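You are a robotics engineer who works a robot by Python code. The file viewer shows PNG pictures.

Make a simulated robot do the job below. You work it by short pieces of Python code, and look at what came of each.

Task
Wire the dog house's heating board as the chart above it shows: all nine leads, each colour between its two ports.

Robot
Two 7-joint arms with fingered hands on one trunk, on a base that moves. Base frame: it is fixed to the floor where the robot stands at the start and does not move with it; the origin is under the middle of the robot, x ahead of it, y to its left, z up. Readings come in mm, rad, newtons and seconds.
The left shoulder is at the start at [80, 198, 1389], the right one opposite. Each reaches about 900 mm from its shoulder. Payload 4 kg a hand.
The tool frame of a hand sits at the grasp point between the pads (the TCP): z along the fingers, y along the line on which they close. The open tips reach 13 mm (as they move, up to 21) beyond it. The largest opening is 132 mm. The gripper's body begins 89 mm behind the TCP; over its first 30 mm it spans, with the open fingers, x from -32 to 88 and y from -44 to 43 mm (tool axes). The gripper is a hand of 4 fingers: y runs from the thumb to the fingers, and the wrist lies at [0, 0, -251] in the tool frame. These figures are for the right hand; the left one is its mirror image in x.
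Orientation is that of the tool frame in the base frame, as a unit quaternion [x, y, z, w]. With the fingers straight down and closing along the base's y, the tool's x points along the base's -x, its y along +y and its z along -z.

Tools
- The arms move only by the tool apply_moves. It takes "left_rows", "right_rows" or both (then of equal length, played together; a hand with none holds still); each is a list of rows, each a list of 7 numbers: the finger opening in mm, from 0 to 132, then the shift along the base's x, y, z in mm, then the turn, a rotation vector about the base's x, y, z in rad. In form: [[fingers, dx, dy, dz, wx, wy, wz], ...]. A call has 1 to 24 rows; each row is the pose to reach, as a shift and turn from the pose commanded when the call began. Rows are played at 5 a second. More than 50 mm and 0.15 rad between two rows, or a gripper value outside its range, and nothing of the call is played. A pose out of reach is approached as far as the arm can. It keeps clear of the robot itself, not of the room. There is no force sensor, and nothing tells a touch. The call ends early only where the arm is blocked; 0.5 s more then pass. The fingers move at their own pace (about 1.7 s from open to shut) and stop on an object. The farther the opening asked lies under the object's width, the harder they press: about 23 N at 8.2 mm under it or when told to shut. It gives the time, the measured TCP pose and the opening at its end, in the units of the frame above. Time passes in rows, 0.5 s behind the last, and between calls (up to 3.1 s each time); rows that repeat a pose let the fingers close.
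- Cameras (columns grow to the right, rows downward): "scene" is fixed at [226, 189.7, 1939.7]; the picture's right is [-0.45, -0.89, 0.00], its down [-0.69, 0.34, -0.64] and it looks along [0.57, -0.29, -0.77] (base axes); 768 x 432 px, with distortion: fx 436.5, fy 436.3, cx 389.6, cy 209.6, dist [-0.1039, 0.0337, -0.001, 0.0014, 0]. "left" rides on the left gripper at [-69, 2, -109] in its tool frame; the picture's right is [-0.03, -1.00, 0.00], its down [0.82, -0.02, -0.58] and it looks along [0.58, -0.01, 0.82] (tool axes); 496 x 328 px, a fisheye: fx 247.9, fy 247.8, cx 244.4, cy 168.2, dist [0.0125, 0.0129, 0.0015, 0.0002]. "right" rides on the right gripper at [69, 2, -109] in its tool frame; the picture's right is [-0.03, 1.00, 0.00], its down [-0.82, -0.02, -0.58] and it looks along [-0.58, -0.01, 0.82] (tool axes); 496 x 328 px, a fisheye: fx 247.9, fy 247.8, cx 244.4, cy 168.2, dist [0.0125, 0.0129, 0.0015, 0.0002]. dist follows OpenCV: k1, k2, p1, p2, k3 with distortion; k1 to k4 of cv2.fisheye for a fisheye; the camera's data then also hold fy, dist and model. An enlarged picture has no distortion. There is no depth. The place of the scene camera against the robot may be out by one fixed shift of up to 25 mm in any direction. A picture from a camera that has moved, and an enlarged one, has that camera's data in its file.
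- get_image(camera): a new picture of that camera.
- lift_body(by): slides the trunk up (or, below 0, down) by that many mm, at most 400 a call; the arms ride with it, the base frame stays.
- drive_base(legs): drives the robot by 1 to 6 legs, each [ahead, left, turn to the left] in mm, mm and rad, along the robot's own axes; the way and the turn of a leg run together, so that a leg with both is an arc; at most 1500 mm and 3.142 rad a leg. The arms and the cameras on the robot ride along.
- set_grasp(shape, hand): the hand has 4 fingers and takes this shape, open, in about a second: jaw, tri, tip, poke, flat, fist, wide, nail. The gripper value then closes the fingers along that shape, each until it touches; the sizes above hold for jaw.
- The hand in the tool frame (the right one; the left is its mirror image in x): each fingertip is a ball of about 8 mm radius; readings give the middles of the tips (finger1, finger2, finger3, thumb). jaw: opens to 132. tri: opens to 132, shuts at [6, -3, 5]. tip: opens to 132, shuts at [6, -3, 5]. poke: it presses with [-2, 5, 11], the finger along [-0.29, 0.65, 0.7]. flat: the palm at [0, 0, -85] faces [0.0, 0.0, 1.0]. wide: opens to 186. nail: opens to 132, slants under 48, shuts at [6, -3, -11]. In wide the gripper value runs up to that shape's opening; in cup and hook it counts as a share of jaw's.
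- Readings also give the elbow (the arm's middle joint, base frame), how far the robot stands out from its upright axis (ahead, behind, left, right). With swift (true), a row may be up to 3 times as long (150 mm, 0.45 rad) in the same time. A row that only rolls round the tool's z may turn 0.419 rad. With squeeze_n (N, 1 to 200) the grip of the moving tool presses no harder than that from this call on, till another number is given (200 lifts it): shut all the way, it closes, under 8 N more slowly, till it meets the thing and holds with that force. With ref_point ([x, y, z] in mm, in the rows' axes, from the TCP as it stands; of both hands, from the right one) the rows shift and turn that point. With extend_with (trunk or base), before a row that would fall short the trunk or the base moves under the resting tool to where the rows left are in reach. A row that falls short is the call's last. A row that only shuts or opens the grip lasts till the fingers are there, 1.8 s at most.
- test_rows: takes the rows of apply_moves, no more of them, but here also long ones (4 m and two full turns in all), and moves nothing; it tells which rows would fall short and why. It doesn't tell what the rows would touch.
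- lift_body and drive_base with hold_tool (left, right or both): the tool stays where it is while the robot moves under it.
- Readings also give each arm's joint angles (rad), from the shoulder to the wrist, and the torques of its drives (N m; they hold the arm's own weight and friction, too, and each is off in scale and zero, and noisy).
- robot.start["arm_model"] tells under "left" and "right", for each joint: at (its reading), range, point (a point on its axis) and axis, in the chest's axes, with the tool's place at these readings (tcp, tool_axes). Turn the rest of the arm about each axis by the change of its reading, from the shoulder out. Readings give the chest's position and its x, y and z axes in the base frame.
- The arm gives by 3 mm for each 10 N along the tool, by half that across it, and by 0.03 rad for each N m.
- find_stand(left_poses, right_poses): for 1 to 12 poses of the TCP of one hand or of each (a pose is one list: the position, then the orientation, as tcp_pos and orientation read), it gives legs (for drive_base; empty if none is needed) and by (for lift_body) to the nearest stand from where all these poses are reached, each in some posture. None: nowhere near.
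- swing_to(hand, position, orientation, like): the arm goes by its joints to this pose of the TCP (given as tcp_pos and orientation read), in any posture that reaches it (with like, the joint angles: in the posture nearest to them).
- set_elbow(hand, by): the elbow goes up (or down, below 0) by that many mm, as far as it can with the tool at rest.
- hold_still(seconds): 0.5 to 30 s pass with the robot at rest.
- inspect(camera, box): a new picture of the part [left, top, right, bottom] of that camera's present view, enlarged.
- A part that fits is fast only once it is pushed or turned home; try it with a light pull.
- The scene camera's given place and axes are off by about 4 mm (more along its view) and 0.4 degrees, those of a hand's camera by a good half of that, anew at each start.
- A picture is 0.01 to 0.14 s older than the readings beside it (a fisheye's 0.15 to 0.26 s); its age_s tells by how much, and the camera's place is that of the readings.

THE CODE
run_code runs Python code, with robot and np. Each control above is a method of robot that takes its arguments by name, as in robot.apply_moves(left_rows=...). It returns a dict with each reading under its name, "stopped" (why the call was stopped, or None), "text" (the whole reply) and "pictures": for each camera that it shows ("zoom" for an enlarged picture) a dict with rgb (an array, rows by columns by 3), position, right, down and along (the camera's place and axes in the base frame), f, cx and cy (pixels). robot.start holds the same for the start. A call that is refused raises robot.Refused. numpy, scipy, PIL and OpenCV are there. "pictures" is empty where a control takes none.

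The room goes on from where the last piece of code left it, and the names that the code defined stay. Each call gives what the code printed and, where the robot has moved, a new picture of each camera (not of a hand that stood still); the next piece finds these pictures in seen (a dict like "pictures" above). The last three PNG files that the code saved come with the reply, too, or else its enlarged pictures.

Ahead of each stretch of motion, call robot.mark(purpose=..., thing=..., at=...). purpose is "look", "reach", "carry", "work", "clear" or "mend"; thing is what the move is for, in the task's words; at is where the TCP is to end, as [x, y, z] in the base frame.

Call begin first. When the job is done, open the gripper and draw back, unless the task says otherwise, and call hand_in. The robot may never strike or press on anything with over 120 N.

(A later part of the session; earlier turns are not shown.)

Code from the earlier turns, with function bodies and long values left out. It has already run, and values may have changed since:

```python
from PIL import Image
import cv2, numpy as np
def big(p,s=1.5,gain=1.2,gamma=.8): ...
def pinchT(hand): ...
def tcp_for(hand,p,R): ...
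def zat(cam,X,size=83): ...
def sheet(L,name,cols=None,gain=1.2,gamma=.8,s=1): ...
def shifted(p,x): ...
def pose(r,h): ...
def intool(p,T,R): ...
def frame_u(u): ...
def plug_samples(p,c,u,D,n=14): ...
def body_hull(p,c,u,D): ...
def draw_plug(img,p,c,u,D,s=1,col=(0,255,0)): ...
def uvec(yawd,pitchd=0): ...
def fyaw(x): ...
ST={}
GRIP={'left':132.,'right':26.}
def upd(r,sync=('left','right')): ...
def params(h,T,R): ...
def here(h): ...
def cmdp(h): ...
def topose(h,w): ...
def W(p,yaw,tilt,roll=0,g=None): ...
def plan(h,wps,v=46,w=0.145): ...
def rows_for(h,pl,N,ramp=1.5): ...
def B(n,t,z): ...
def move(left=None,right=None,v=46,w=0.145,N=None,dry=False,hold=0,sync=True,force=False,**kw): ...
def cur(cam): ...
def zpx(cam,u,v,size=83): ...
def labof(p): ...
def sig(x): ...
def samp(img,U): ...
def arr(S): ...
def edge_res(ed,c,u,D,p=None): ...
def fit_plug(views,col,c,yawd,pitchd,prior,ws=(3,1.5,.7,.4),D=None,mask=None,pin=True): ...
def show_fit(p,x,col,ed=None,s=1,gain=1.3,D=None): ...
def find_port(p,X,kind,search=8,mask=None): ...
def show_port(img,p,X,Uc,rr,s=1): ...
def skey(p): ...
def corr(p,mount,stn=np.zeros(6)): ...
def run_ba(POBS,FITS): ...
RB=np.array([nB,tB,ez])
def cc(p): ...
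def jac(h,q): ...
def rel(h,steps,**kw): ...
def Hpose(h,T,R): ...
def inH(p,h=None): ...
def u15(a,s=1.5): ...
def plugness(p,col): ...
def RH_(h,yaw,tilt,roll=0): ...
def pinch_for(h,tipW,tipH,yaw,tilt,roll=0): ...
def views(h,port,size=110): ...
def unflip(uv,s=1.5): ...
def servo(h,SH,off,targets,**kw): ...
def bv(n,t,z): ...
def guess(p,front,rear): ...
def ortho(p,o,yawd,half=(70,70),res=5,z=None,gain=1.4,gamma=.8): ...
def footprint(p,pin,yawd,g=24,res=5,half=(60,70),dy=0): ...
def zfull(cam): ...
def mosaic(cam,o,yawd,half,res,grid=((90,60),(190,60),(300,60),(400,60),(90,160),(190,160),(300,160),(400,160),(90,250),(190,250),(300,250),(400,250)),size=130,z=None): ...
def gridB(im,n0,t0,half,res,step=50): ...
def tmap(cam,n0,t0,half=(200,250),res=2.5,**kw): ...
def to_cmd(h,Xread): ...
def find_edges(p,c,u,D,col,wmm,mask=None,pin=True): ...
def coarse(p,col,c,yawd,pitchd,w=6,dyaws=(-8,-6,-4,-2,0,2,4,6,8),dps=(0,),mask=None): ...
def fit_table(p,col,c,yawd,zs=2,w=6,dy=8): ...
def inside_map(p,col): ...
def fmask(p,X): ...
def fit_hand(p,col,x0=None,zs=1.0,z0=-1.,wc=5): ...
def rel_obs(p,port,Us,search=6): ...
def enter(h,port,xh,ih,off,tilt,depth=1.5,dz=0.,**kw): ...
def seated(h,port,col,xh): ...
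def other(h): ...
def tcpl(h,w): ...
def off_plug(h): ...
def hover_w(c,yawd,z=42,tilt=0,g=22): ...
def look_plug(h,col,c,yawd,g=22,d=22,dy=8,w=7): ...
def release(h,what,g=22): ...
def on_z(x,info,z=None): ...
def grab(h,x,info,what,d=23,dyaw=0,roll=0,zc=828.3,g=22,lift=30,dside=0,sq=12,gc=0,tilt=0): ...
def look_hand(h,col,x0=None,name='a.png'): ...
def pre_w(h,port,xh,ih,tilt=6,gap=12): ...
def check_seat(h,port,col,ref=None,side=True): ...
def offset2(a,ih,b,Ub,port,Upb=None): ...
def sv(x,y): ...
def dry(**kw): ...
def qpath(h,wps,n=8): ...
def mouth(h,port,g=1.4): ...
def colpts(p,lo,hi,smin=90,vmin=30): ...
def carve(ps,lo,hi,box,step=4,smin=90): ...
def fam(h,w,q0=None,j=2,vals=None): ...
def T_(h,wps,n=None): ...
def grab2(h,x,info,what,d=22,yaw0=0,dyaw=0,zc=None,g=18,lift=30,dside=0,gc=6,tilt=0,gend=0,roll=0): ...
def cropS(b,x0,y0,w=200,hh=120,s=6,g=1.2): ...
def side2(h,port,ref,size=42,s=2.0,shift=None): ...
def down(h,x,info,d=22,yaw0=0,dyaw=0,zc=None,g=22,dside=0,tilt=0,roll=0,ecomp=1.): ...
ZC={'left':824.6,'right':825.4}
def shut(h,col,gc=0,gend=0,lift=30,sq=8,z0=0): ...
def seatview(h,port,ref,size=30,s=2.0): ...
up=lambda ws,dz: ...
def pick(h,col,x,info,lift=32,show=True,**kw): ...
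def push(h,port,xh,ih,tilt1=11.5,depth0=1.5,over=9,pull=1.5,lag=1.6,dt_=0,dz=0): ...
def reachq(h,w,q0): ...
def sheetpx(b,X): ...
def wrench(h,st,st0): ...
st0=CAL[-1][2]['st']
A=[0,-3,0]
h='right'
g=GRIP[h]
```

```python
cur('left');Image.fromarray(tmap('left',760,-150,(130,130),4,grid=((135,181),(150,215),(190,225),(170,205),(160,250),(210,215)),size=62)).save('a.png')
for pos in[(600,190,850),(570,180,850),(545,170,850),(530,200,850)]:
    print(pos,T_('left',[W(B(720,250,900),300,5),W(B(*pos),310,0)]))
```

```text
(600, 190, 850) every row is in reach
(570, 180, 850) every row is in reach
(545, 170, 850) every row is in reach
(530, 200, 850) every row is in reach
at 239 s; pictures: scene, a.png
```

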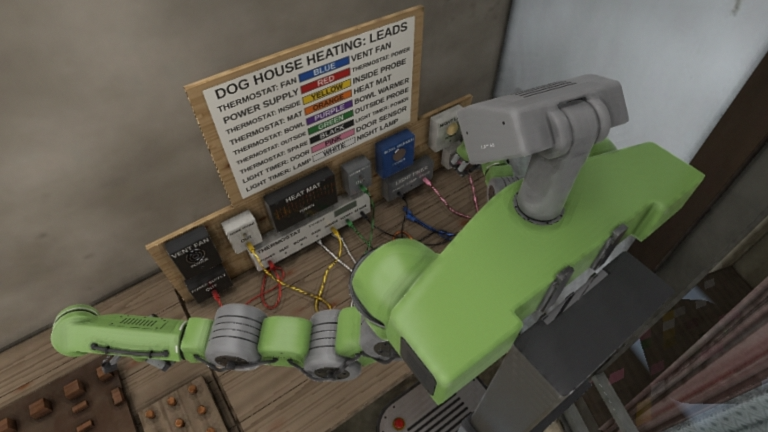

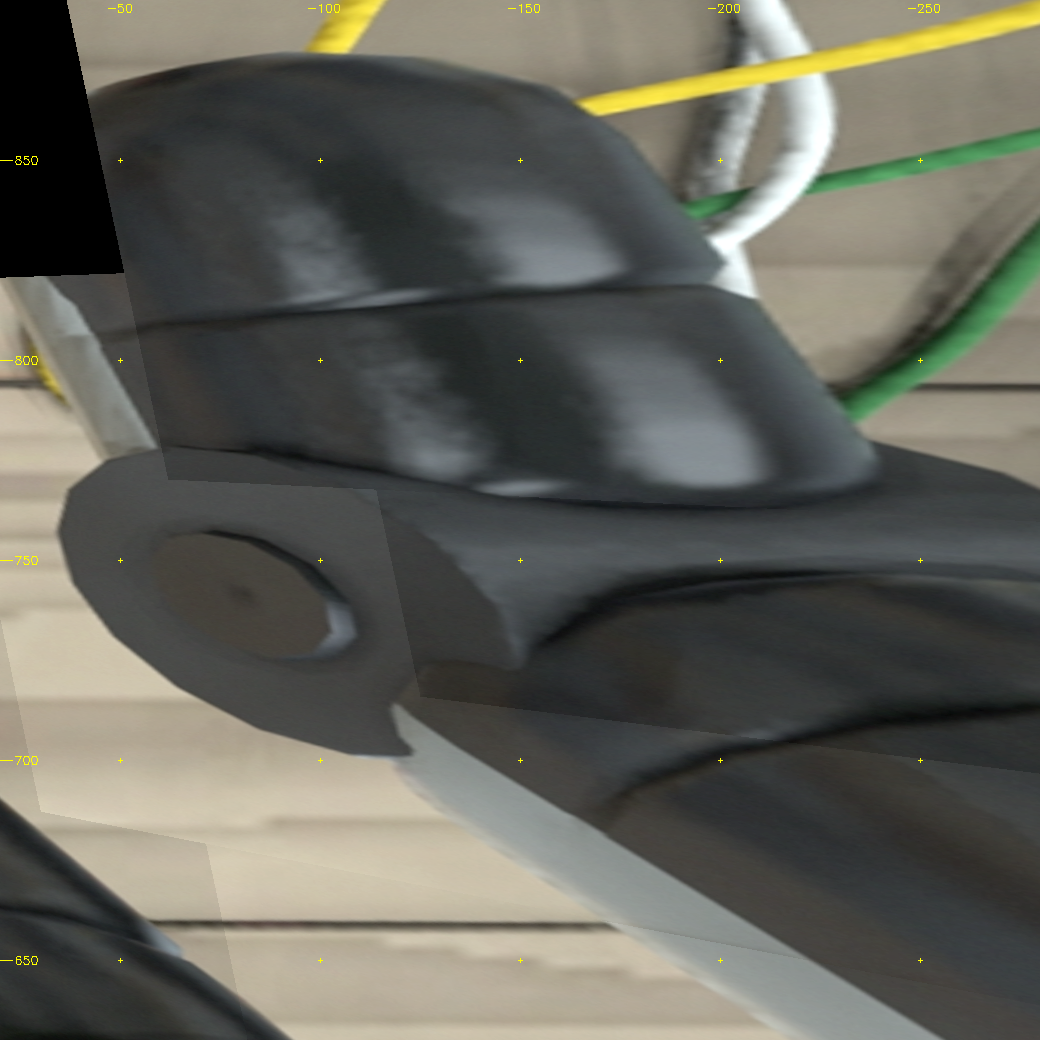

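```python
h='right'
robot.mark(purpose='clear',thing='pink plug',at=tcpl(h,cmdp(h)+np.r_[bv(-8,0,22),0,0,0]))
rel(h,[(22,bv(0,0,0))],squeeze_n=12)
c0=cmdp(h)
wr=[W(c0[:3]+bv(-8,0,22),c0[3],c0[4]),W(B(910,-670,930),30,5),W(B(860,-550,950),72,5),W(B(830,-440,950),106,5)]
hw=W(B(724,-122,870),292,0,g=24)
wl=[W(B(815,130,925),290,12),W(B(775,-20,876),290,2),hw]
dry(left=up(wl,22),right=up(wr,22))
robot.mark(purpose='reach',thing='white lead',at=tcpl('left',np.r_[B(722,-126,826),292,0,0]))
r=move(left=wl,right=wr,sync=False)
cur('left');cur('right')
Image.fromarray(tmap('left',760,-160,(110,120),5,grid=((250,80),(250,170),(250,250),(170,240),(330,240),(250,230)),size=110)).save('a.png')
Image.fromarray(big(zpx('right',248,240,130),1.8,1.3)[::-1,::-1]).save('b.png')
```

```text
right at [1076.68 -553.17  869.45    8.73    6.78   -0.06] err [-2.59 -2.39  0.37 -0.2  -0.22 -0.06] grip 22.0 tq [1.16, 19.1, 15.75, 8.32, 0.12, -0.06, -0.01]
15 every row is in reach
left n 14 at [733.    -8.26 868.92 291.76  -0.25  -0.03] err [-1.17 -0.98 -1.08 -0.24 -0.25 -0.03] grip 22.9
right n 14 at [ 887.88 -308.64  951.09  106.05    4.88    0.38] err [-0.71 -3.85  1.09  0.05 -0.12  0.38] grip 22.0
at 244 s; pictures: scene, right, left, a.png, b.png
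```

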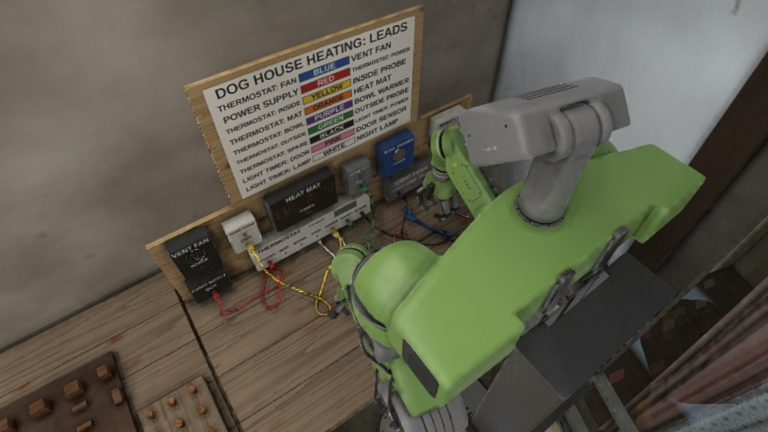

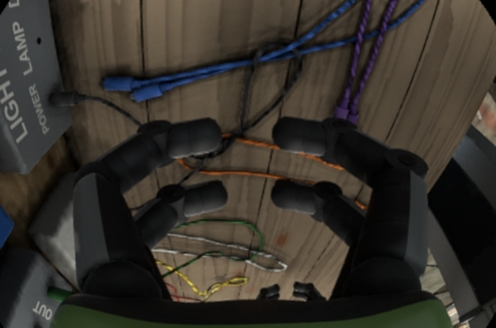

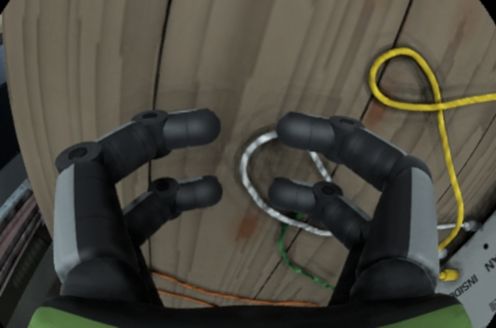

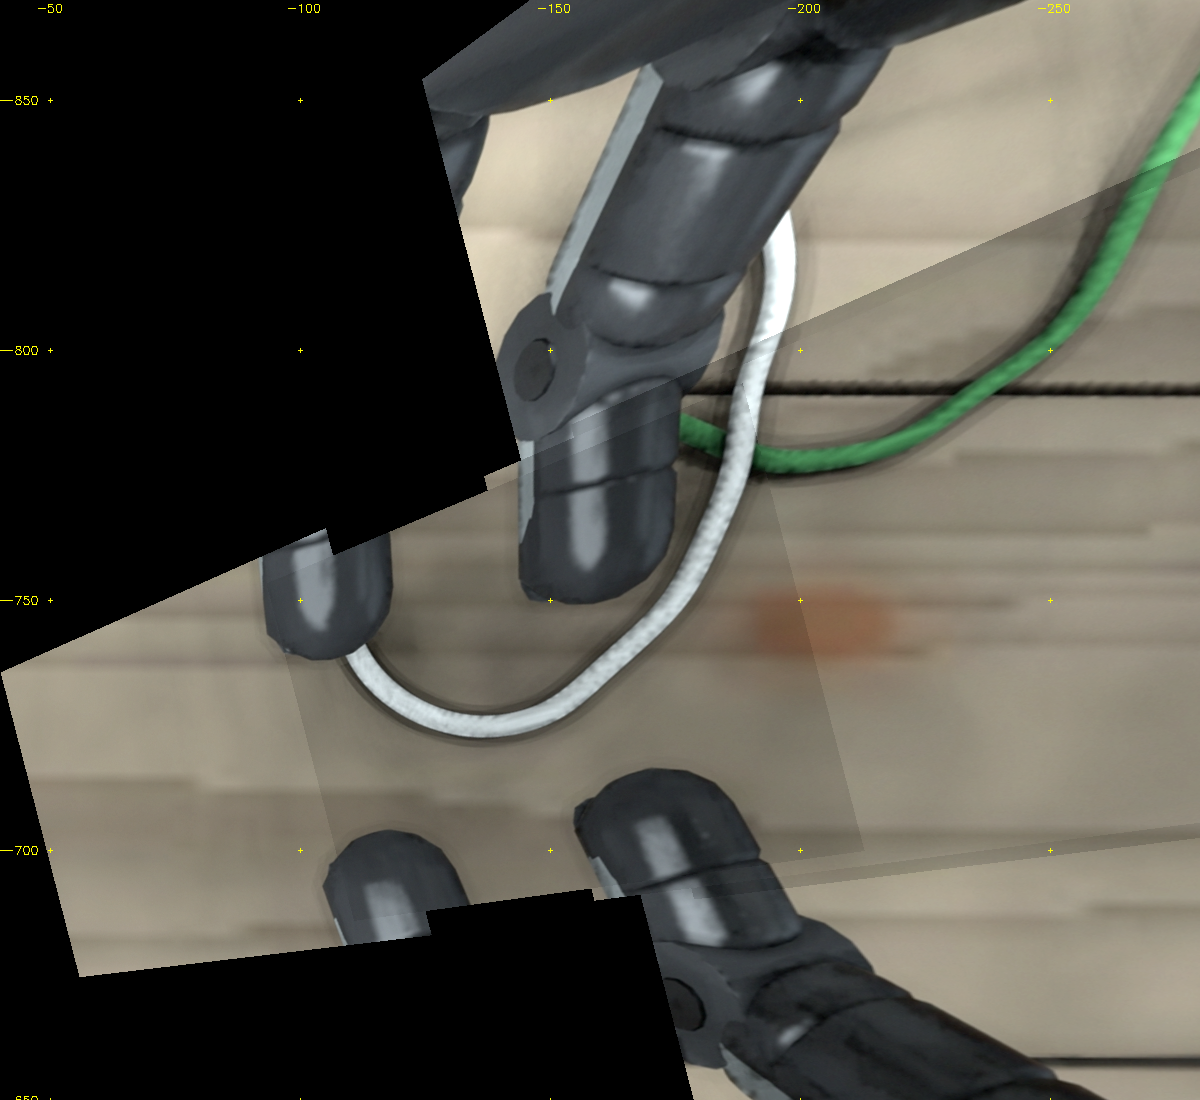

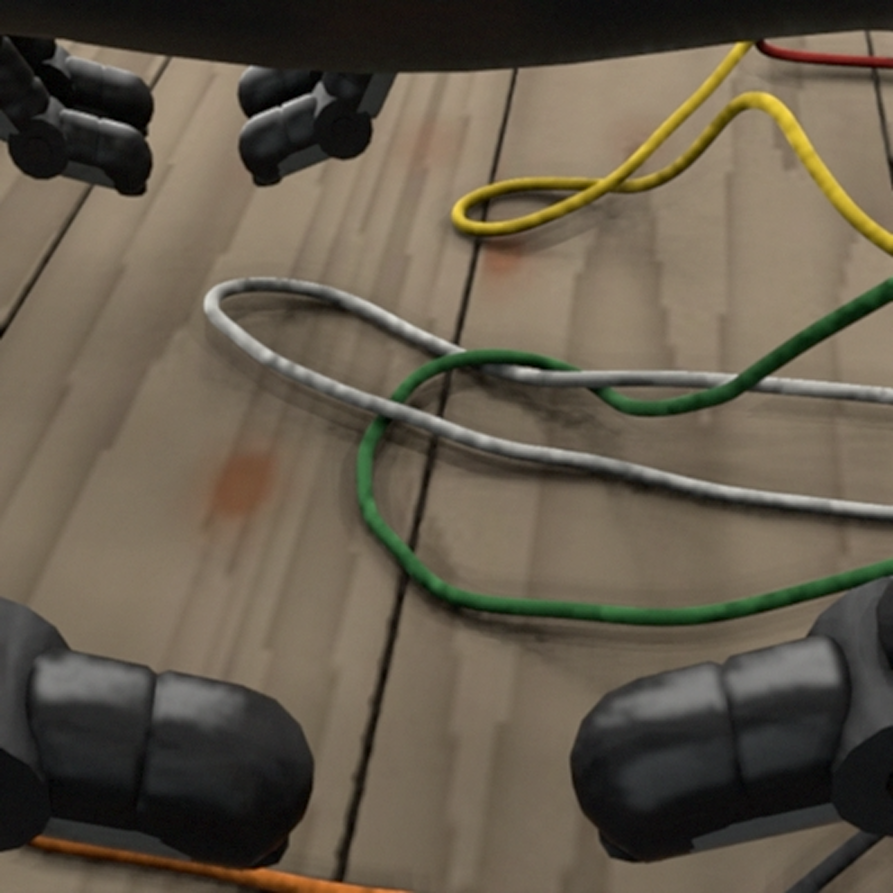

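```python
h='left'
path=[W(B(690,-105,842),290,0),W(B(635,-55,848),302,0),W(B(590,20,850),310,0),W(B(558,110,850),313,0),W(B(540,180,850),313,0)]
print(T_(h,path),'|',T_(h,up(path,20)))
pc=B(726,-131,ZC[h]+.5);e=(here(h)-cmdp(h))*.6;pc[:2]-=e[:2];c0=cmdp(h);D=pc-c0[:3];A=[283-c0[3],0,0]
robot.mark(purpose='reach',thing='white lead',at=tcpl(h,np.r_[pc,283,0,0]))
st=[(22,np.r_[D[:2]*.6,D[2]*.35],np.array(A)*.6),(22,np.r_[D[:2],D[2]*.7],A),(22,D+[0,0,4],A),(22,D,A),(22,D,A),(0,D,A),(0,D,A),(0,D+[0,0,8],A)]
r=rel(h,st,squeeze_n=6);print(r['left_fingertips'])
cur('left');cur('right');sheet([big(zpx('left',248,170,200),1.6,1.4),big(zpx('right',248,240,130),1.6,1.3)[::-1,::-1]],'a.png')
```

```text
left hand would fall short: row 4, 5, 6, 7, 8, 9, 10 (row 4: the arm would meet the robot's body; short by 22.0 mm and 0.052 rad; another posture of the arm reaches the last pose; with extend_with the robot looks for a place from which the rows are in reach) | left hand would fall short: row 4, 5, 6, 7, 8, 9, 10 (row 4: the arm would meet the robot's body; short by 29.0 mm and 0.07 rad; another posture of the arm reaches the last pose; with extend_with the robot looks for a place from which the rows are in reach)
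left at [738.11 -16.53 833.43 282.91   0.09   0.07] err [-0.15 -1.26  0.33 -0.09  0.09  0.07] grip 1.6 tq [-0.68, 1.97, 8.85, 5.07, -0.18, 0.23, -0.02]
[[-18.2, 8.3, -11.0], [17.4, 8.8, -9.3], [18.3, -8.0, -10.0], [-17.7, -9.8, -11.0]]
at 247 s; pictures: scene, left, a.png
```

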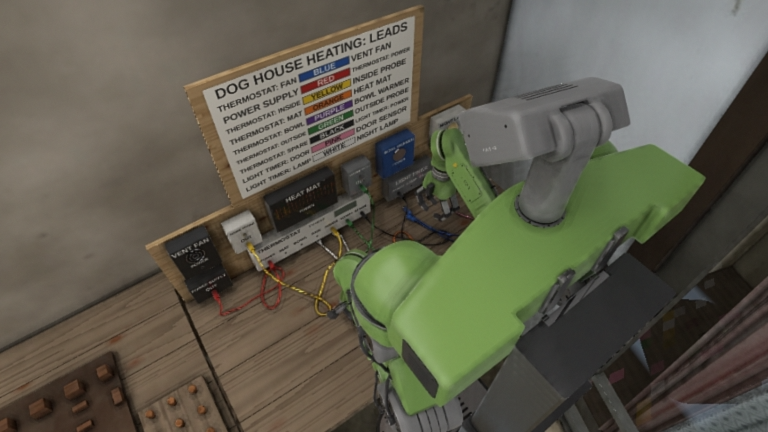

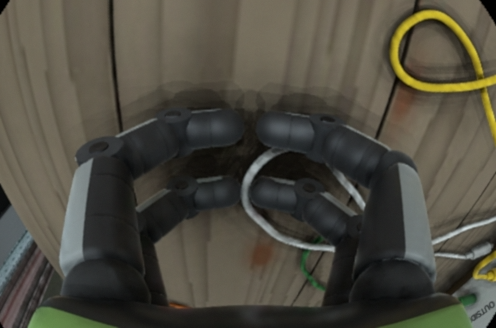

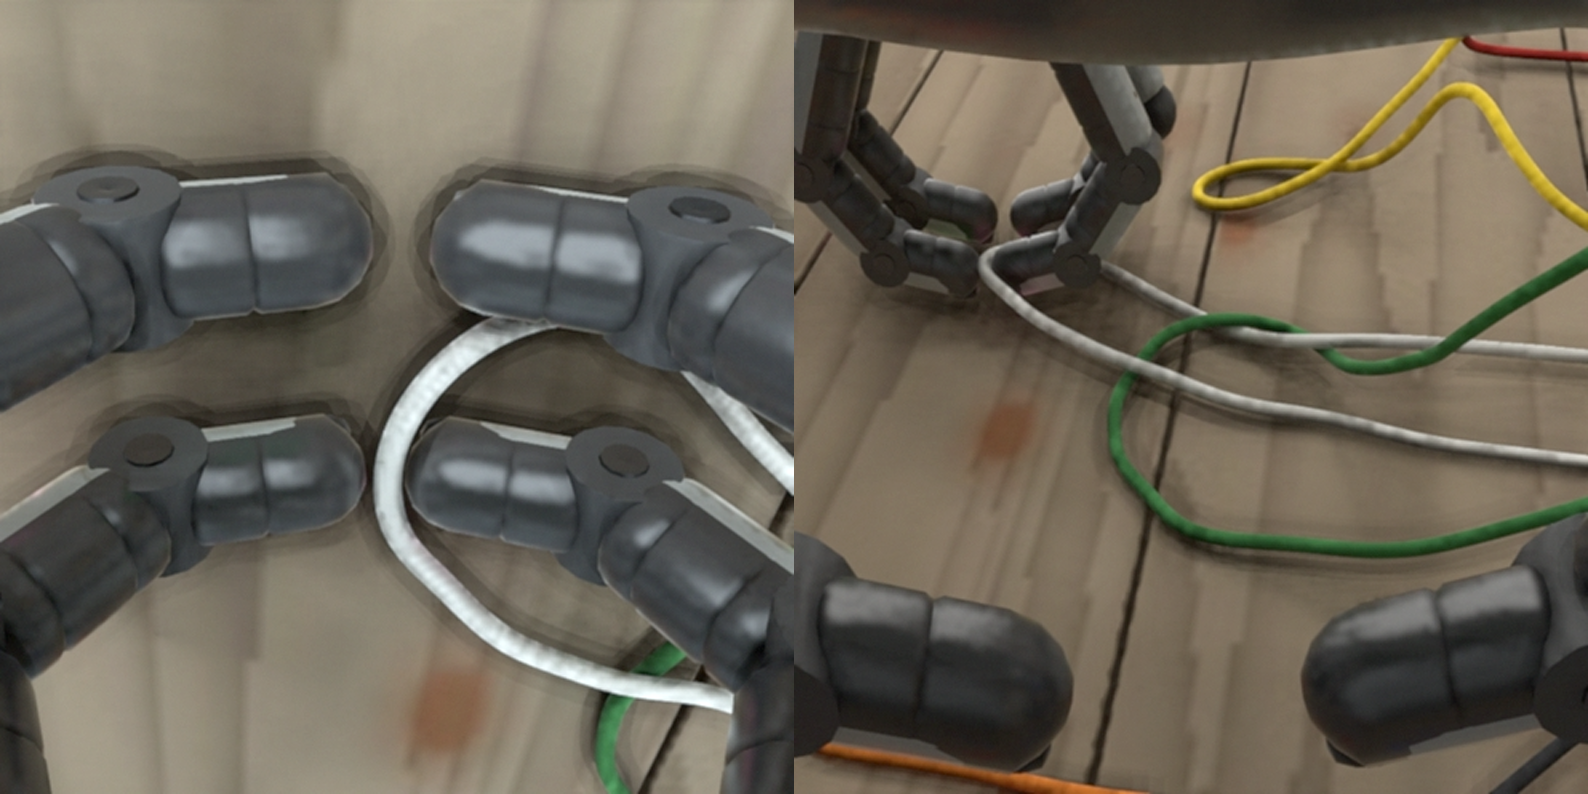

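```python
h='left';print(ST['trunk travel left (down, up)'] if 'trunk travel left (down, up)' in ST else [k for k in ST if 'trunk' in k])
def P_(pts,z=836,dz=0,tilt=0): return [W(B(n,t,z+dz),y,tilt) for n,t,y in pts]
cands={'A':[(690,-105,290),(635,-55,302),(590,20,310),(558,110,313),(540,180,313)],
'B':[(690,-112,290),(660,-60,300),(640,10,305),(600,100,310),(550,180,313)],
'C':[(700,-110,290),(680,-55,298),(665,20,302),(620,110,308),(555,185,313)]}
for k,pts in cands.items():
    for dz in(15,0,-40,-90):
        print(k,dz,T_(h,([W(cmdp(h)[:3]+[0,0,dz],283,0)] if dz<0 else [])+P_(pts,dz=dz))[:120])
for tl in(-10,10): print('tilt',tl,T_(h,P_(cands['B'],z=842,tilt=tl))[:120])
```

```text
[-726.0, 114.0]
A 15 left hand would fall short: row 4, 5, 6, 7, 8, 9, 10 (row 4: the arm would meet the robot's body; short by 19.0 mm and 0
A 0 left hand would fall short: row 4, 5, 6, 7, 8, 9, 10 (row 4: the arm would meet the robot's body; short by 20.0 mm and 0
A -40 left hand would fall short: row 5, 6, 7, 8, 9, 10, 11 (row 5: the arm would meet the robot's body; short by 31.0 mm and 
A -90 left hand would fall short: row 6, 7, 8, 9, 10, 11, 12 (row 6: the arm would meet the robot's body; short by 29.0 mm and
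B 15 left hand would fall short: row 4, 5, 6, 7, 8, 9, 10 (row 4: the arm would meet the robot's body; short by 31.0 mm and 0
B 0 left hand would fall short: row 4, 5, 6, 7, 8, 9, 10 (row 4: the arm would meet the robot's body; short by 33.0 mm and 0
B -40 left hand would fall short: row 5, 6, 7, 8, 9, 10, 11 (row 5: the arm would meet the robot's body; short by 36.0 mm and 
B -90 left hand would fall short: row 6, 7, 8, 9, 10, 11, 12 (row 6: the arm would meet the robot's body; short by 33.0 mm and
C 15 every row is in reach
C 0 every row is in reach
C -40 left hand would fall short: row 4, 5, 6, 7, 8, 9, 10, 11 (row 4: the arm would meet the robot's body; short by 5.0 mm an
C -90 left hand would fall short: row 6, 7, 8, 9, 10, 11, 12 (row 6: the arm would meet the robot's body; short by 45.0 mm and
tilt -10 left hand would fall short: row 6, 7, 8, 9, 10, 11 (row 6: the arm would meet the robot's body; short by 41.0 mm and 0.0
tilt 10 left hand would fall short: row 3, 4, 5, 6, 7, 8, 9, 10, 11 (row 3: the arm would meet the robot's body; short by 4.0 mm
at 247 s; pictures: scene
```

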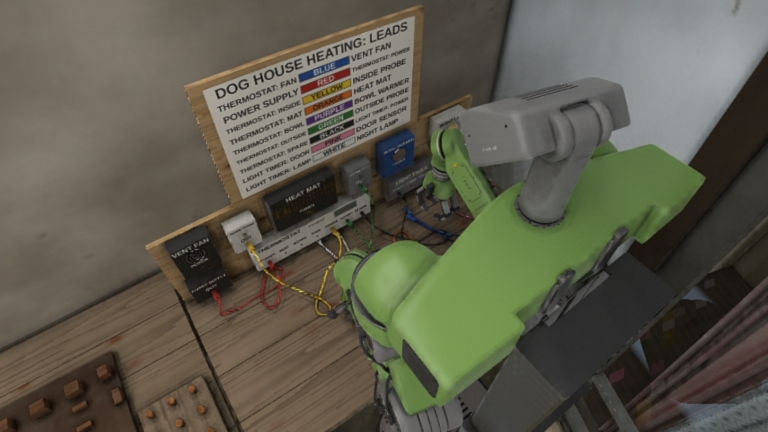

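```python
def P2(pts,roll,z=846,dn=0): 
    rs=[.45,.85,1,1,.6][:len(pts)];return [W(B(n+dn,t,z),y,0,roll*k) for (n,t,y),k in zip(pts,rs)]
for k in'AB':
    for roll in(-12,-18,-24):
        print(k,roll,T_(h,P2(cands[k],roll))[:100],'|',T_(h,P2(cands[k],roll,dn=-20))[:100])
```

```text
A -12 left hand would fall short: row 4, 5, 6, 7, 8, 9, 10 (row 4: the arm would meet the robot's body; sh | left hand would fall short: row 4, 5, 6, 7, 8, 9, 10, 11 (row 4: the arm would meet the robot's body
A -18 left hand would fall short: row 4, 5, 6, 7, 8, 9, 10 (row 4: the arm would meet the robot's body; sh | left hand would fall short: row 4, 5, 6, 7, 8, 9, 10, 11 (row 4: the arm would meet the robot's body
A -24 left hand would fall short: row 4, 5, 6, 7, 8, 9, 10, 11 (row 4: the arm would meet the robot's body | left hand would fall short: row 4, 5, 6, 7, 8, 9, 10, 11 (row 4: the arm would meet the robot's body
B -12 left hand would fall short: row 4, 5, 6, 7, 8, 9, 10 (row 4: the arm would meet the robot's body; sh | left hand would fall short: row 4, 5, 6, 7, 8, 9, 10 (row 4: the arm would meet the robot's body; sh
B -18 left hand would fall short: row 4, 5, 6, 7, 8, 9, 10 (row 4: the arm would meet the robot's body; sh | left hand would fall short: row 4, 5, 6, 7, 8, 9, 10, 11 (row 4: the arm would meet the robot's body
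B -24 left hand would fall short: row 4, 5, 6, 7, 8, 9, 10, 11 (row 4: the arm would meet the robot's body | left hand would fall short: row 4, 5, 6, 7, 8, 9, 10, 11 (row 4: the arm would meet the robot's body
at 247 s; pictures: scene
```

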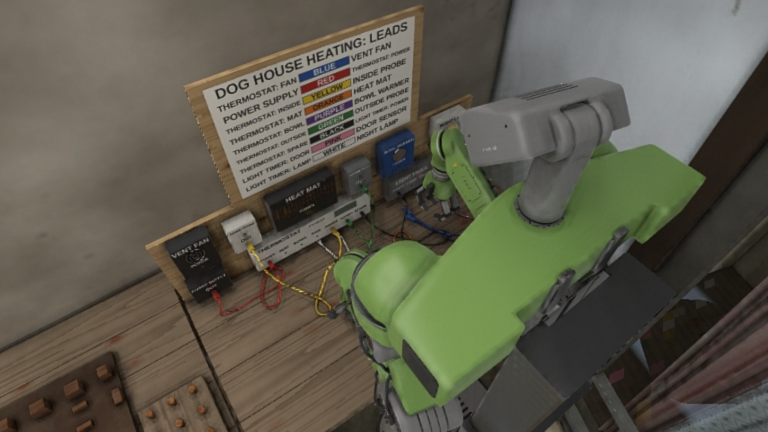

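```python
h='left'
Image.fromarray(tmap('left',760,-160,(70,80),7,grid=((250,170),(250,230),(290,240),(300,150)),size=110)).save('b.png')
tgt=np.r_[B(755,-179,ZC[h]+1.0),318,-18,0]
robot.mark(purpose='reach',thing='white lead',at=tcpl(h,tgt))
r=rel(h,[(24,bv(0,0,0))],squeeze_n=12)
c0=cmdp(h)
r=move(left=[W(c0[:3]+bv(2,-2,16),285,-3),W(B(748,-166,856),306,-13),W(B(755,-179,850),318,-18)],sync=False)
cur('left');cur('right');zw=cc(zpx('left',248,170,200))
sheet([footprint(zw,here(h)[:3],here(h)[3],g=24,half=(60,70)),big(zpx('right',248,240,130),1.4,1.3)[::-1,::-1]],'a.png')
```

```text
left at [737.91 -16.63 833.53 282.91   0.09   0.07] err [-0.35 -1.36  0.43 -0.09  0.09  0.07] grip 23.7 tq [-0.31, 2.01, 8.99, 5.57, -0.14, 0.19, 0.04]
left n 7 at [773.74 -62.2  849.32 317.9  -18.49   0.29] err [ 0.04 -3.47 -0.68 -0.1  -0.49  0.29] grip 23.8
at 250 s; pictures: scene, left, b.png, a.png
```

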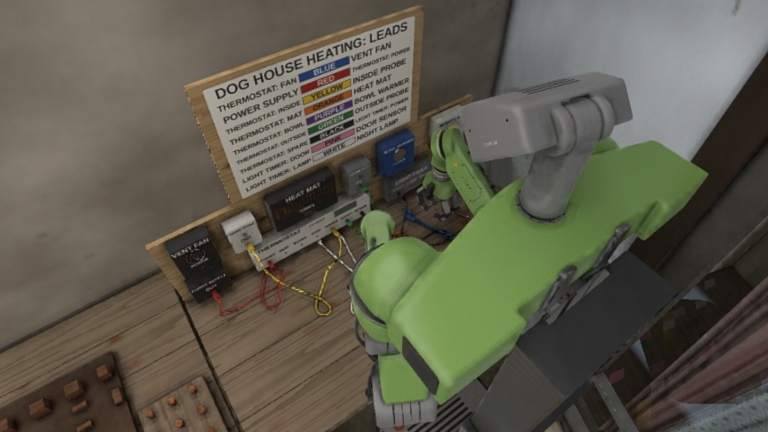

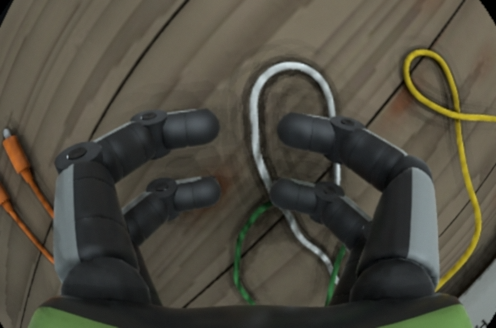

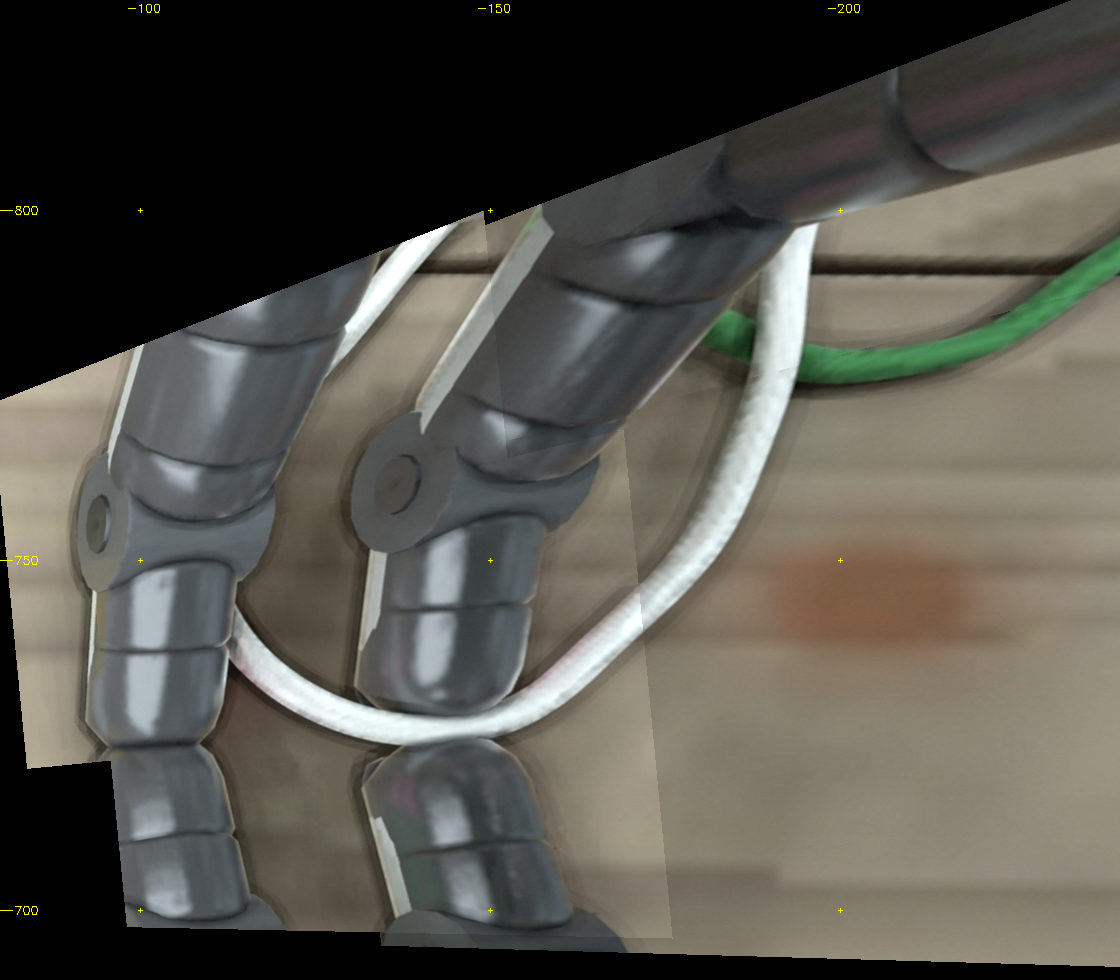

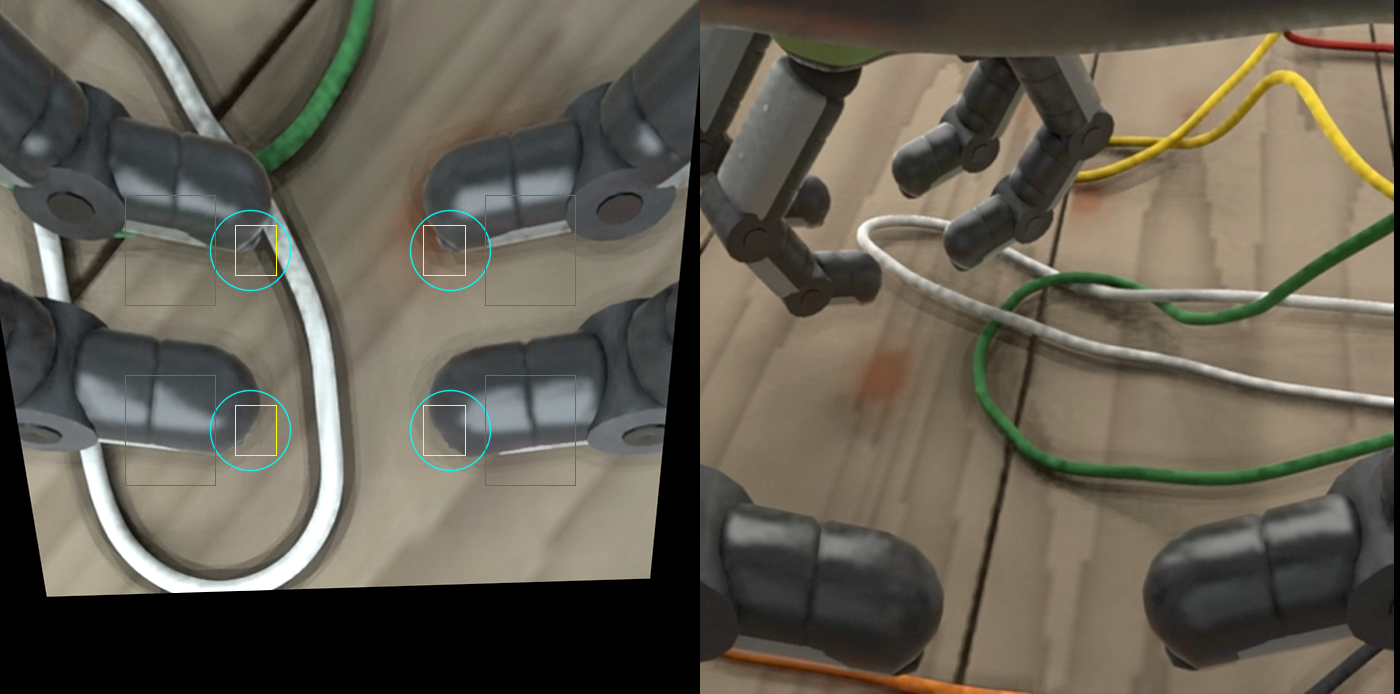

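```python
h='left';c0=cmdp(h);u=uvec(c0[3]);l=uvec(c0[3]+90)
D=-8*u+8*l;D[2]=ZC[h]+1.5-c0[2]
r=rel(h,[(24,np.r_[D[:2],D[2]*.45]),(24,D+[0,0,4]),(24,D),(0,D),(0,D),(0,D+[0,0,8])],squeeze_n=10);print(r['left_fingertips'])
cur('left');cur('right');sheet([big(zpx('left',248,170,200),1.6,1.4),big(zpx('right',248,240,130),1.6,1.3)[::-1,::-1]],'a.png')
pts=[(715,-135,314),(690,-60,310),(675,20,308),(630,110,310),(560,180,313)]
for tl in(-18,-8):
    path=[W(B(n,t,840),y,-18+(tl+18)*min(1,(i+1)/2)) for i,(n,t,y) in enumerate(pts)]
    print(tl,T_(h,path)[:110],'|',T_(h,[W(w[0][:3]+bv(-20,0,0),*w[0][3:5]) for w in path])[:110])
```

```text
left at [771.81 -48.11 834.58 317.81 -18.34   0.21] err [-1.3  -0.68  0.48 -0.19 -0.34  0.21] grip 0.0 tq [-0.89, 6.41, 10.99, 5.35, -0.35, 0.24, 0.02]
[[-18.7, 6.4, -8.9], [18.2, 7.7, -10.2], [18.0, -8.2, -10.5], [-18.2, -7.6, -8.9]]
-18 left hand would fall short: row 6 (row 6: the arm would meet the robot's body; short by 13.0 mm and 0.0 rad; a | left hand would fall short: row 6, 9, 10, 11 (row 6: the arm would meet the robot's body; short by 8.0 mm and 
-8 left hand would fall short: row 5 (row 5: the arm would meet the robot's body; short by 9.0 mm and 0.0 rad; an | left hand would fall short: row 6, 7, 8, 9, 10, 11 (row 6: the arm would meet the robot's body; short by 46.0
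at 253 s; pictures: scene, left, a.png
```

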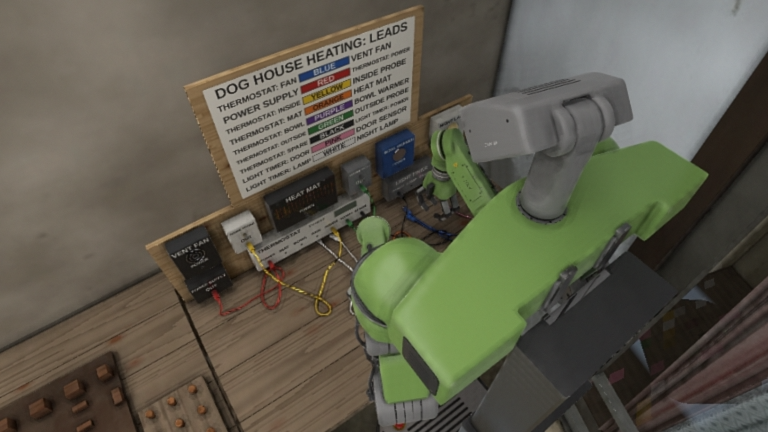

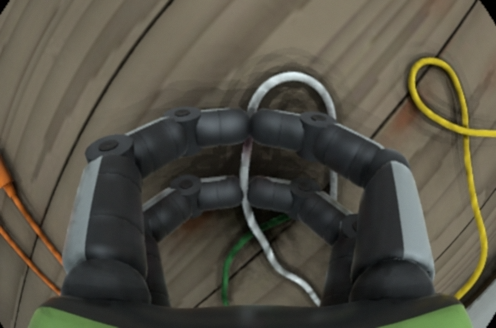

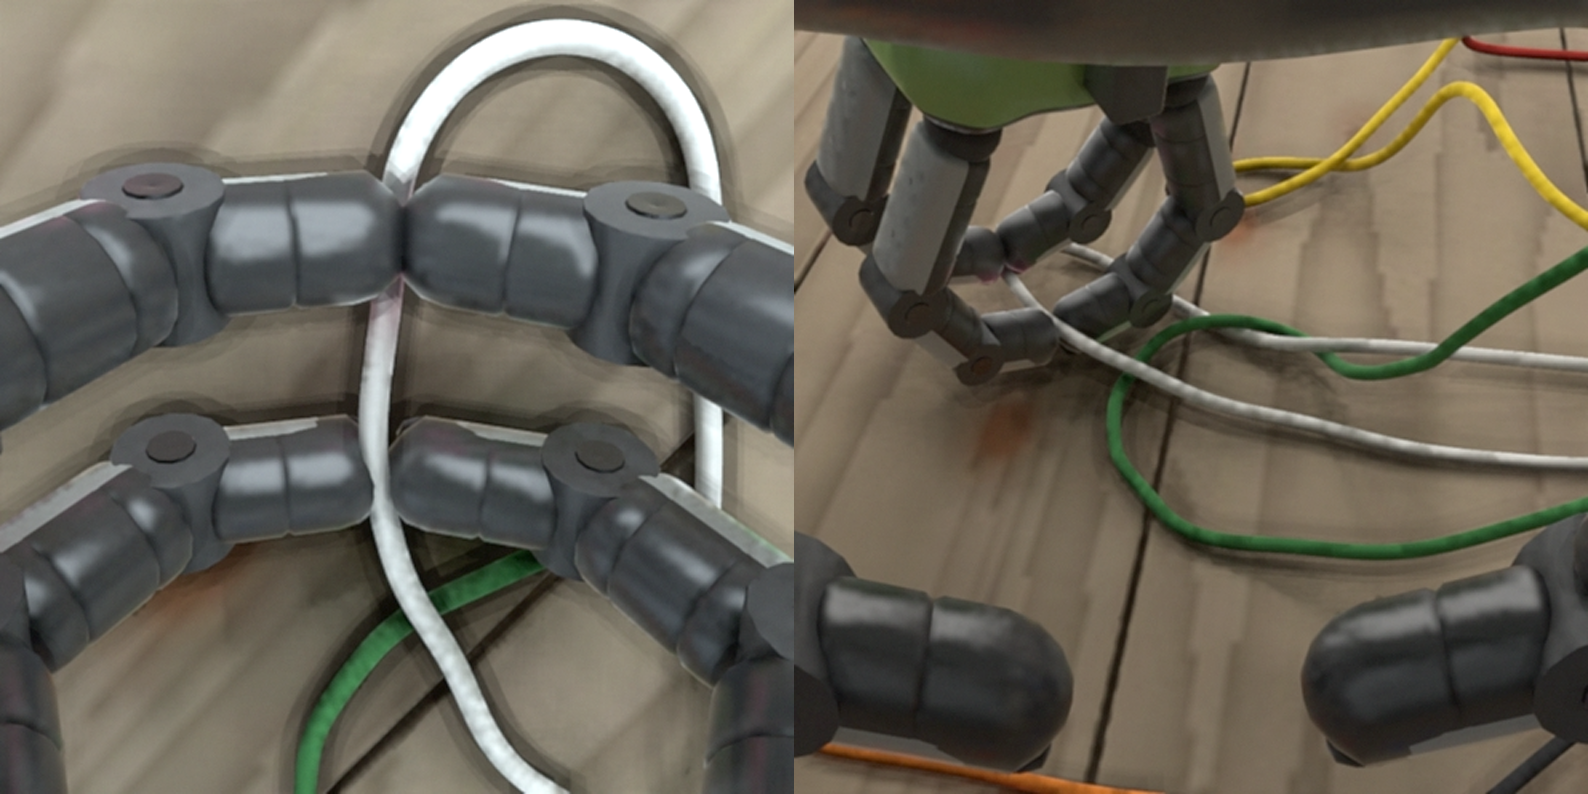

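```python
h='left'
def mk(pts,tl,z=840,dn=0): return [W(B(n+dn,t,z),y,-18+(tl+18)*min(1,(i+1)/2)) for i,(n,t,y) in enumerate(pts)]
opts=[[(725,-135,314),(712,-60,310),(703,20,308),(660,110,310),(575,195,313)],
      [(732,-130,314),(728,-55,310),(718,25,308),(675,120,310),(585,205,313)]]
for pts in opts:
    for tl in(-12,0):
        print(pts[1],tl,[T_(h,mk(pts,tl,dn=dn))[:48] for dn in(0,-20,-35)])
```

```text
(712, -60, 310) -12 ['left hand would fall short: row 5 (row 5: the ar', 'left hand would fall short: row 6 (row 6: the ar', 'left hand would fall short: row 6 (row 6: the ar']
(712, -60, 310) 0 ['every row is in reach', 'left hand would fall short: row 5 (row 5: the ar', 'left hand would fall short: row 5, 6, 7, 8, 9, 1']
(728, -55, 310) -12 ['left hand would fall short: row 5 (row 5: the ar', 'left hand would fall short: row 6 (row 6: the ar', 'left hand would fall short: row 6 (row 6: the ar']
(728, -55, 310) 0 ['left hand would fall short: row 4 (row 4: the ar', 'left hand would fall short: row 5 (row 5: the ar', 'left hand would fall short: row 5 (row 5: the ar']
at 253 s; pictures: scene
```

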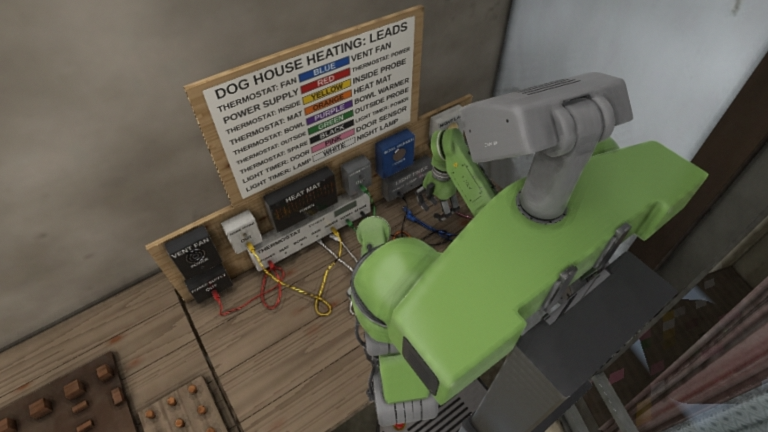

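```python
print(ST['left_joint angles'],RB@np.array(ST['left_elbow']),ST['chest position'])
qpath('left',mk(opts[0],0),12)
pl=plan(h,mk(opts[1],0));print(robot.test_rows(left_rows=rows_for(h,pl,20)[0])['text'])
for tl in(4,8,12): print(tl,[T_(h,mk(opts[0],tl,z=842+tl*.5,dn=dn),20)[:60] for dn in(15,0,-15)])
```

```text
[-0.469, -0.445, 1.009, 1.189, 1.778, 2.779, -0.11] [ 516.56  -75.41 1047.8 ] [427.8, -185.6, 1324.9]
[ 734. -149.  839.] [315. -12.] [-0.4  -0.58  0.93  1.46  1.92  2.65 -0.1 ] 0 j3 [ 389.  -16. 1184.] elbow [ 474.  -53. 1039.]
[ 720. -119.  840.] [313.  -6.] [-0.27 -0.68  0.85  1.67  2.1   2.48 -0.12] 0 j3 [ 371.  -23. 1195.] elbow [ 432.  -41. 1035.]
[715. -83. 840.] [311.  -1.] [-0.07 -0.74  0.8   1.78  2.25  2.34 -0.24] 0 j3 [ 360.  -43. 1201.] elbow [ 405.  -47. 1036.]
[710. -47. 840.] [310.   0.] [ 0.1  -0.77  0.81  1.79  2.3   2.3  -0.4 ] 0 j3 [ 356.  -64. 1205.] elbow [ 398.  -60. 1038.]
[708. -11. 840.] [308.   0.] [ 0.26 -0.78  0.84  1.76  2.3   2.3  -0.57] 0 j3 [ 359.  -82. 1205.] elbow [ 403.  -70. 1040.]
[702.  25. 840.] [308.   0.] [ 0.41 -0.77  0.87  1.72  2.31  2.29 -0.73] 0 j3 [ 365.  -98. 1205.] elbow [ 412.  -78. 1041.]
[690.  59. 840.] [309.   0.] [ 0.56 -0.77  0.89  1.69  2.31  2.28 -0.86] 0 j3 [ 373. -114. 1205.] elbow [ 421.  -85. 1042.]
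[673.  90. 840.] [309.   0.] [ 0.7  -0.77  0.91  1.67  2.32  2.28 -0.99] 0 j3 [ 383. -127. 1204.] elbow [ 429.  -89. 1043.]
[653. 120. 840.] [310.   0.] [ 0.84 -0.76  0.93  1.63  2.32  2.27 -1.11] 0 j3 [ 395. -138. 1203.] elbow [ 439.  -91. 1044.]
[629. 148. 840.] [311.   0.] [ 0.98 -0.75  0.95  1.6   2.32  2.27 -1.23] 0 j3 [ 409. -147. 1202.] elbow [ 448.  -89. 1045.]
[603. 173. 840.] [312.   0.] [ 1.11 -0.73  0.97  1.56  2.32  2.26 -1.35] 0 j3 [ 423. -152. 1200.] elbow [ 457.  -85. 1045.]
[575. 195. 840.] [313.   0.] [ 1.24 -0.7   0.99  1.52  2.33  2.26 -1.46] 0 j3 [ 437. -155. 1197.] elbow [ 464.  -78. 1046.]
left hand would fall short: row 7 (row 7: the arm would meet the robot's body; short by 4.0 mm and 0.0 rad; another posture of the arm reaches the last pose; with extend_with the robot looks for a place from which the rows are in reach)
left fingertips at the last pose, as now bent (base frame): [[516.0, 315.0, 838.0], [539.0, 287.0, 839.0], [551.0, 298.0, 839.0], [527.0, 324.0, 839.0]]
4 ['every row is in reach', 'every row is in reach', 'left hand would fall short: row 7 (row 7: the arm would meet']
8 ['left hand would fall short: row 7 (row 7: the arm would meet', 'left hand would fall short: row 7 (row 7: the arm would meet', 'left hand would fall short: row 7, 8, 9, 10, 11, 12, 13, 14,']
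12 ['left hand would fall short: row 8 (row 8: the arm would meet', 'left hand would fall short: row 7 (row 7: the arm would meet', 'left hand would fall short: row 7, 8, 9, 10, 11, 12, 13, 14,']
at 253 s; pictures: scene
```

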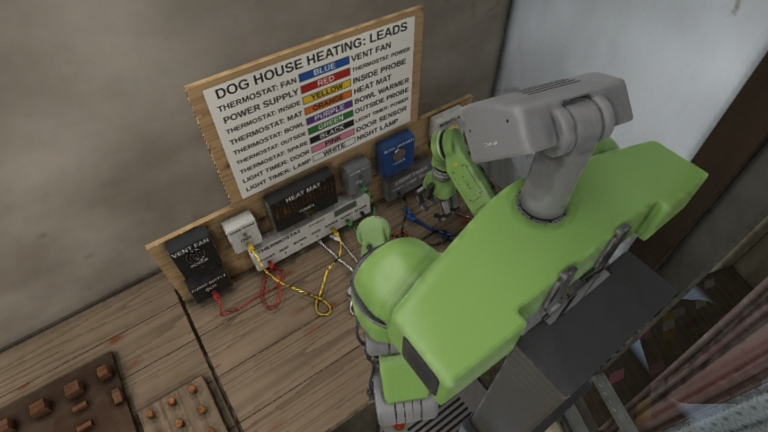

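```python
h='left'
path=mk(opts[0],3,z=842,dn=8)
robot.mark(purpose='work',thing='white lead out of the green loop',at=tcpl(h,path[-1]))
r=move(left=path[:3],v=24,w=.1,sync=False);print(r['left_joint angles'],r['left_fingertips'])
def both(u=248,v=215,sz=190):
    cur('left');cur('right');sheet([big(zpx('left',u,v,sz),1.9,1.4)[::-1,::-1],big(zpx('right',248,240,150),1.9,1.3)[::-1,::-1]],'a.png')
both()
```

```text
left hand would fall short: row 7 (row 7: the arm would meet the robot's body; short by 19.0 mm and 0.017 rad; another posture of the arm reaches the last pose; with extend_with the robot looks for a place from which the rows are in reach)
left fingertips at the last pose, as now bent (base frame): [[672.0, 154.0, 839.0], [692.0, 125.0, 841.0], [705.0, 134.0, 841.0], [683.0, 163.0, 839.0]]
Traceback (most recent call last):
  File "code163", line 4, in <module>
    r=move(left=path[:3],v=24,w=.1,sync=False);print(r['left_joint angles'],r['left_fingertips'])
  File "code25", line 15, in move
    if not t['text'].startswith('every row is in reach') and not force: print(t['text']);raise Exception('test failed')
                                                                                         ^^^^^^^^^^^^^^^^^^^^^^^^^^^^^^
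Exception: test failed
at 253 s; pictures: scene
```

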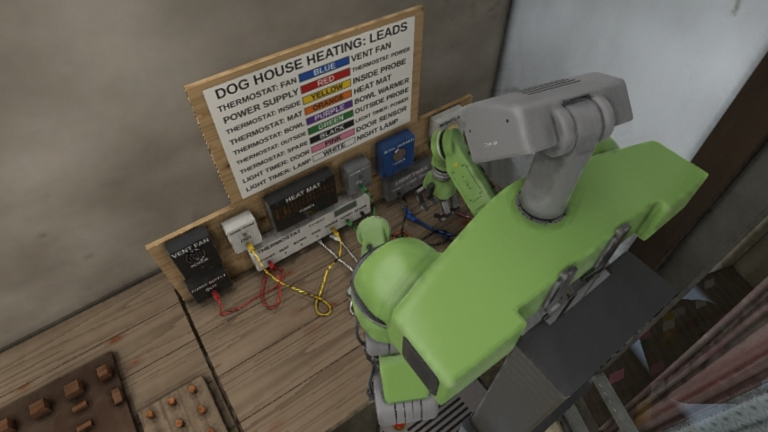

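```python
def mk2(pts,roll,dn=0,tl=-4):
    ks=[.6,1,1,.4,0];return [W(B(n+dn,t,838+abs(roll*k)*.6),y,-18+(tl+18)*min(1,(i+1)/2),roll*k) for i,((n,t,y),k) in enumerate(zip(pts,ks))]
for roll in(-8,-14,-20):
    print(roll,[T_(h,mk2(opts[0],roll,dn=dn)[:3],24)[:44] for dn in(25,10,0,-20)])
```

```text
-8 ['left hand would fall short: row 18 (row 18: ', 'every row is in reach', 'left hand would fall short: row 17 (row 17: ', 'left hand would fall short: row 17 (row 17: ']
-14 ['every row is in reach', 'left hand would fall short: row 17 (row 17: ', 'left hand would fall short: row 17, 18, 19, ', 'left hand would fall short: row 16, 17, 18, ']
-20 ['every row is in reach', 'left hand would fall short: row 17, 18, 19, ', 'left hand would fall short: row 16, 17, 18, ', 'left hand would fall short: row 16, 17, 18, ']
at 253 s; pictures: scene
```

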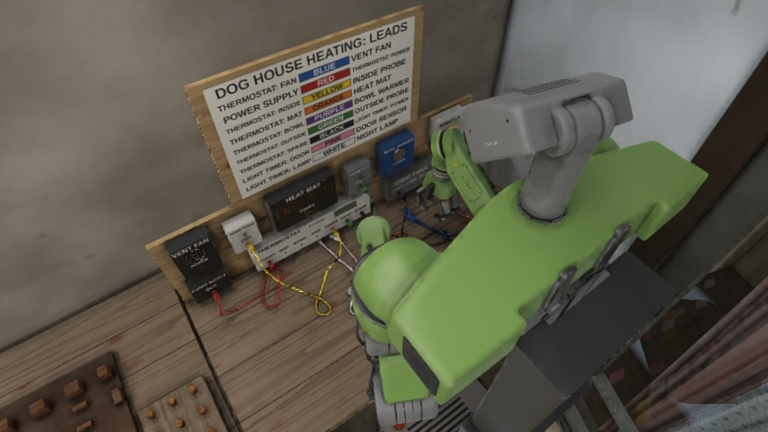

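```python
def mk3(nn,z,dn=0,tl=0,yw=300):
    pts=[(742,-130,312,838),(nn,-70,yw,z),(nn,-5,yw,z),(nn-25,70,305,z),(660,145,310,842),(575,200,313,840)]
    return [W(B(n+dn,t,zz),y,-18+(tl+18)*min(1,(i+1)/1.6)) for i,(n,t,y,zz) in enumerate(pts)]
for nn in(740,750,760,772):
    print(nn,[T_(h,mk3(nn,z)[:4],24)[:40] for z in(840,850,862)],T_(h,mk3(nn,846),24)[:40])
```

```text
740 ['every row is in reach', 'left hand would fall short: row 15 (row ', 'left hand would fall short: row 15 (row '] left hand would fall short: row 10 (row 
750 ['every row is in reach', 'every row is in reach', 'every row is in reach'] every row is in reach
760 ['every row is in reach', 'every row is in reach', 'every row is in reach'] every row is in reach
772 ['every row is in reach', 'every row is in reach', 'every row is in reach'] every row is in reach
at 253 s; pictures: scene
```

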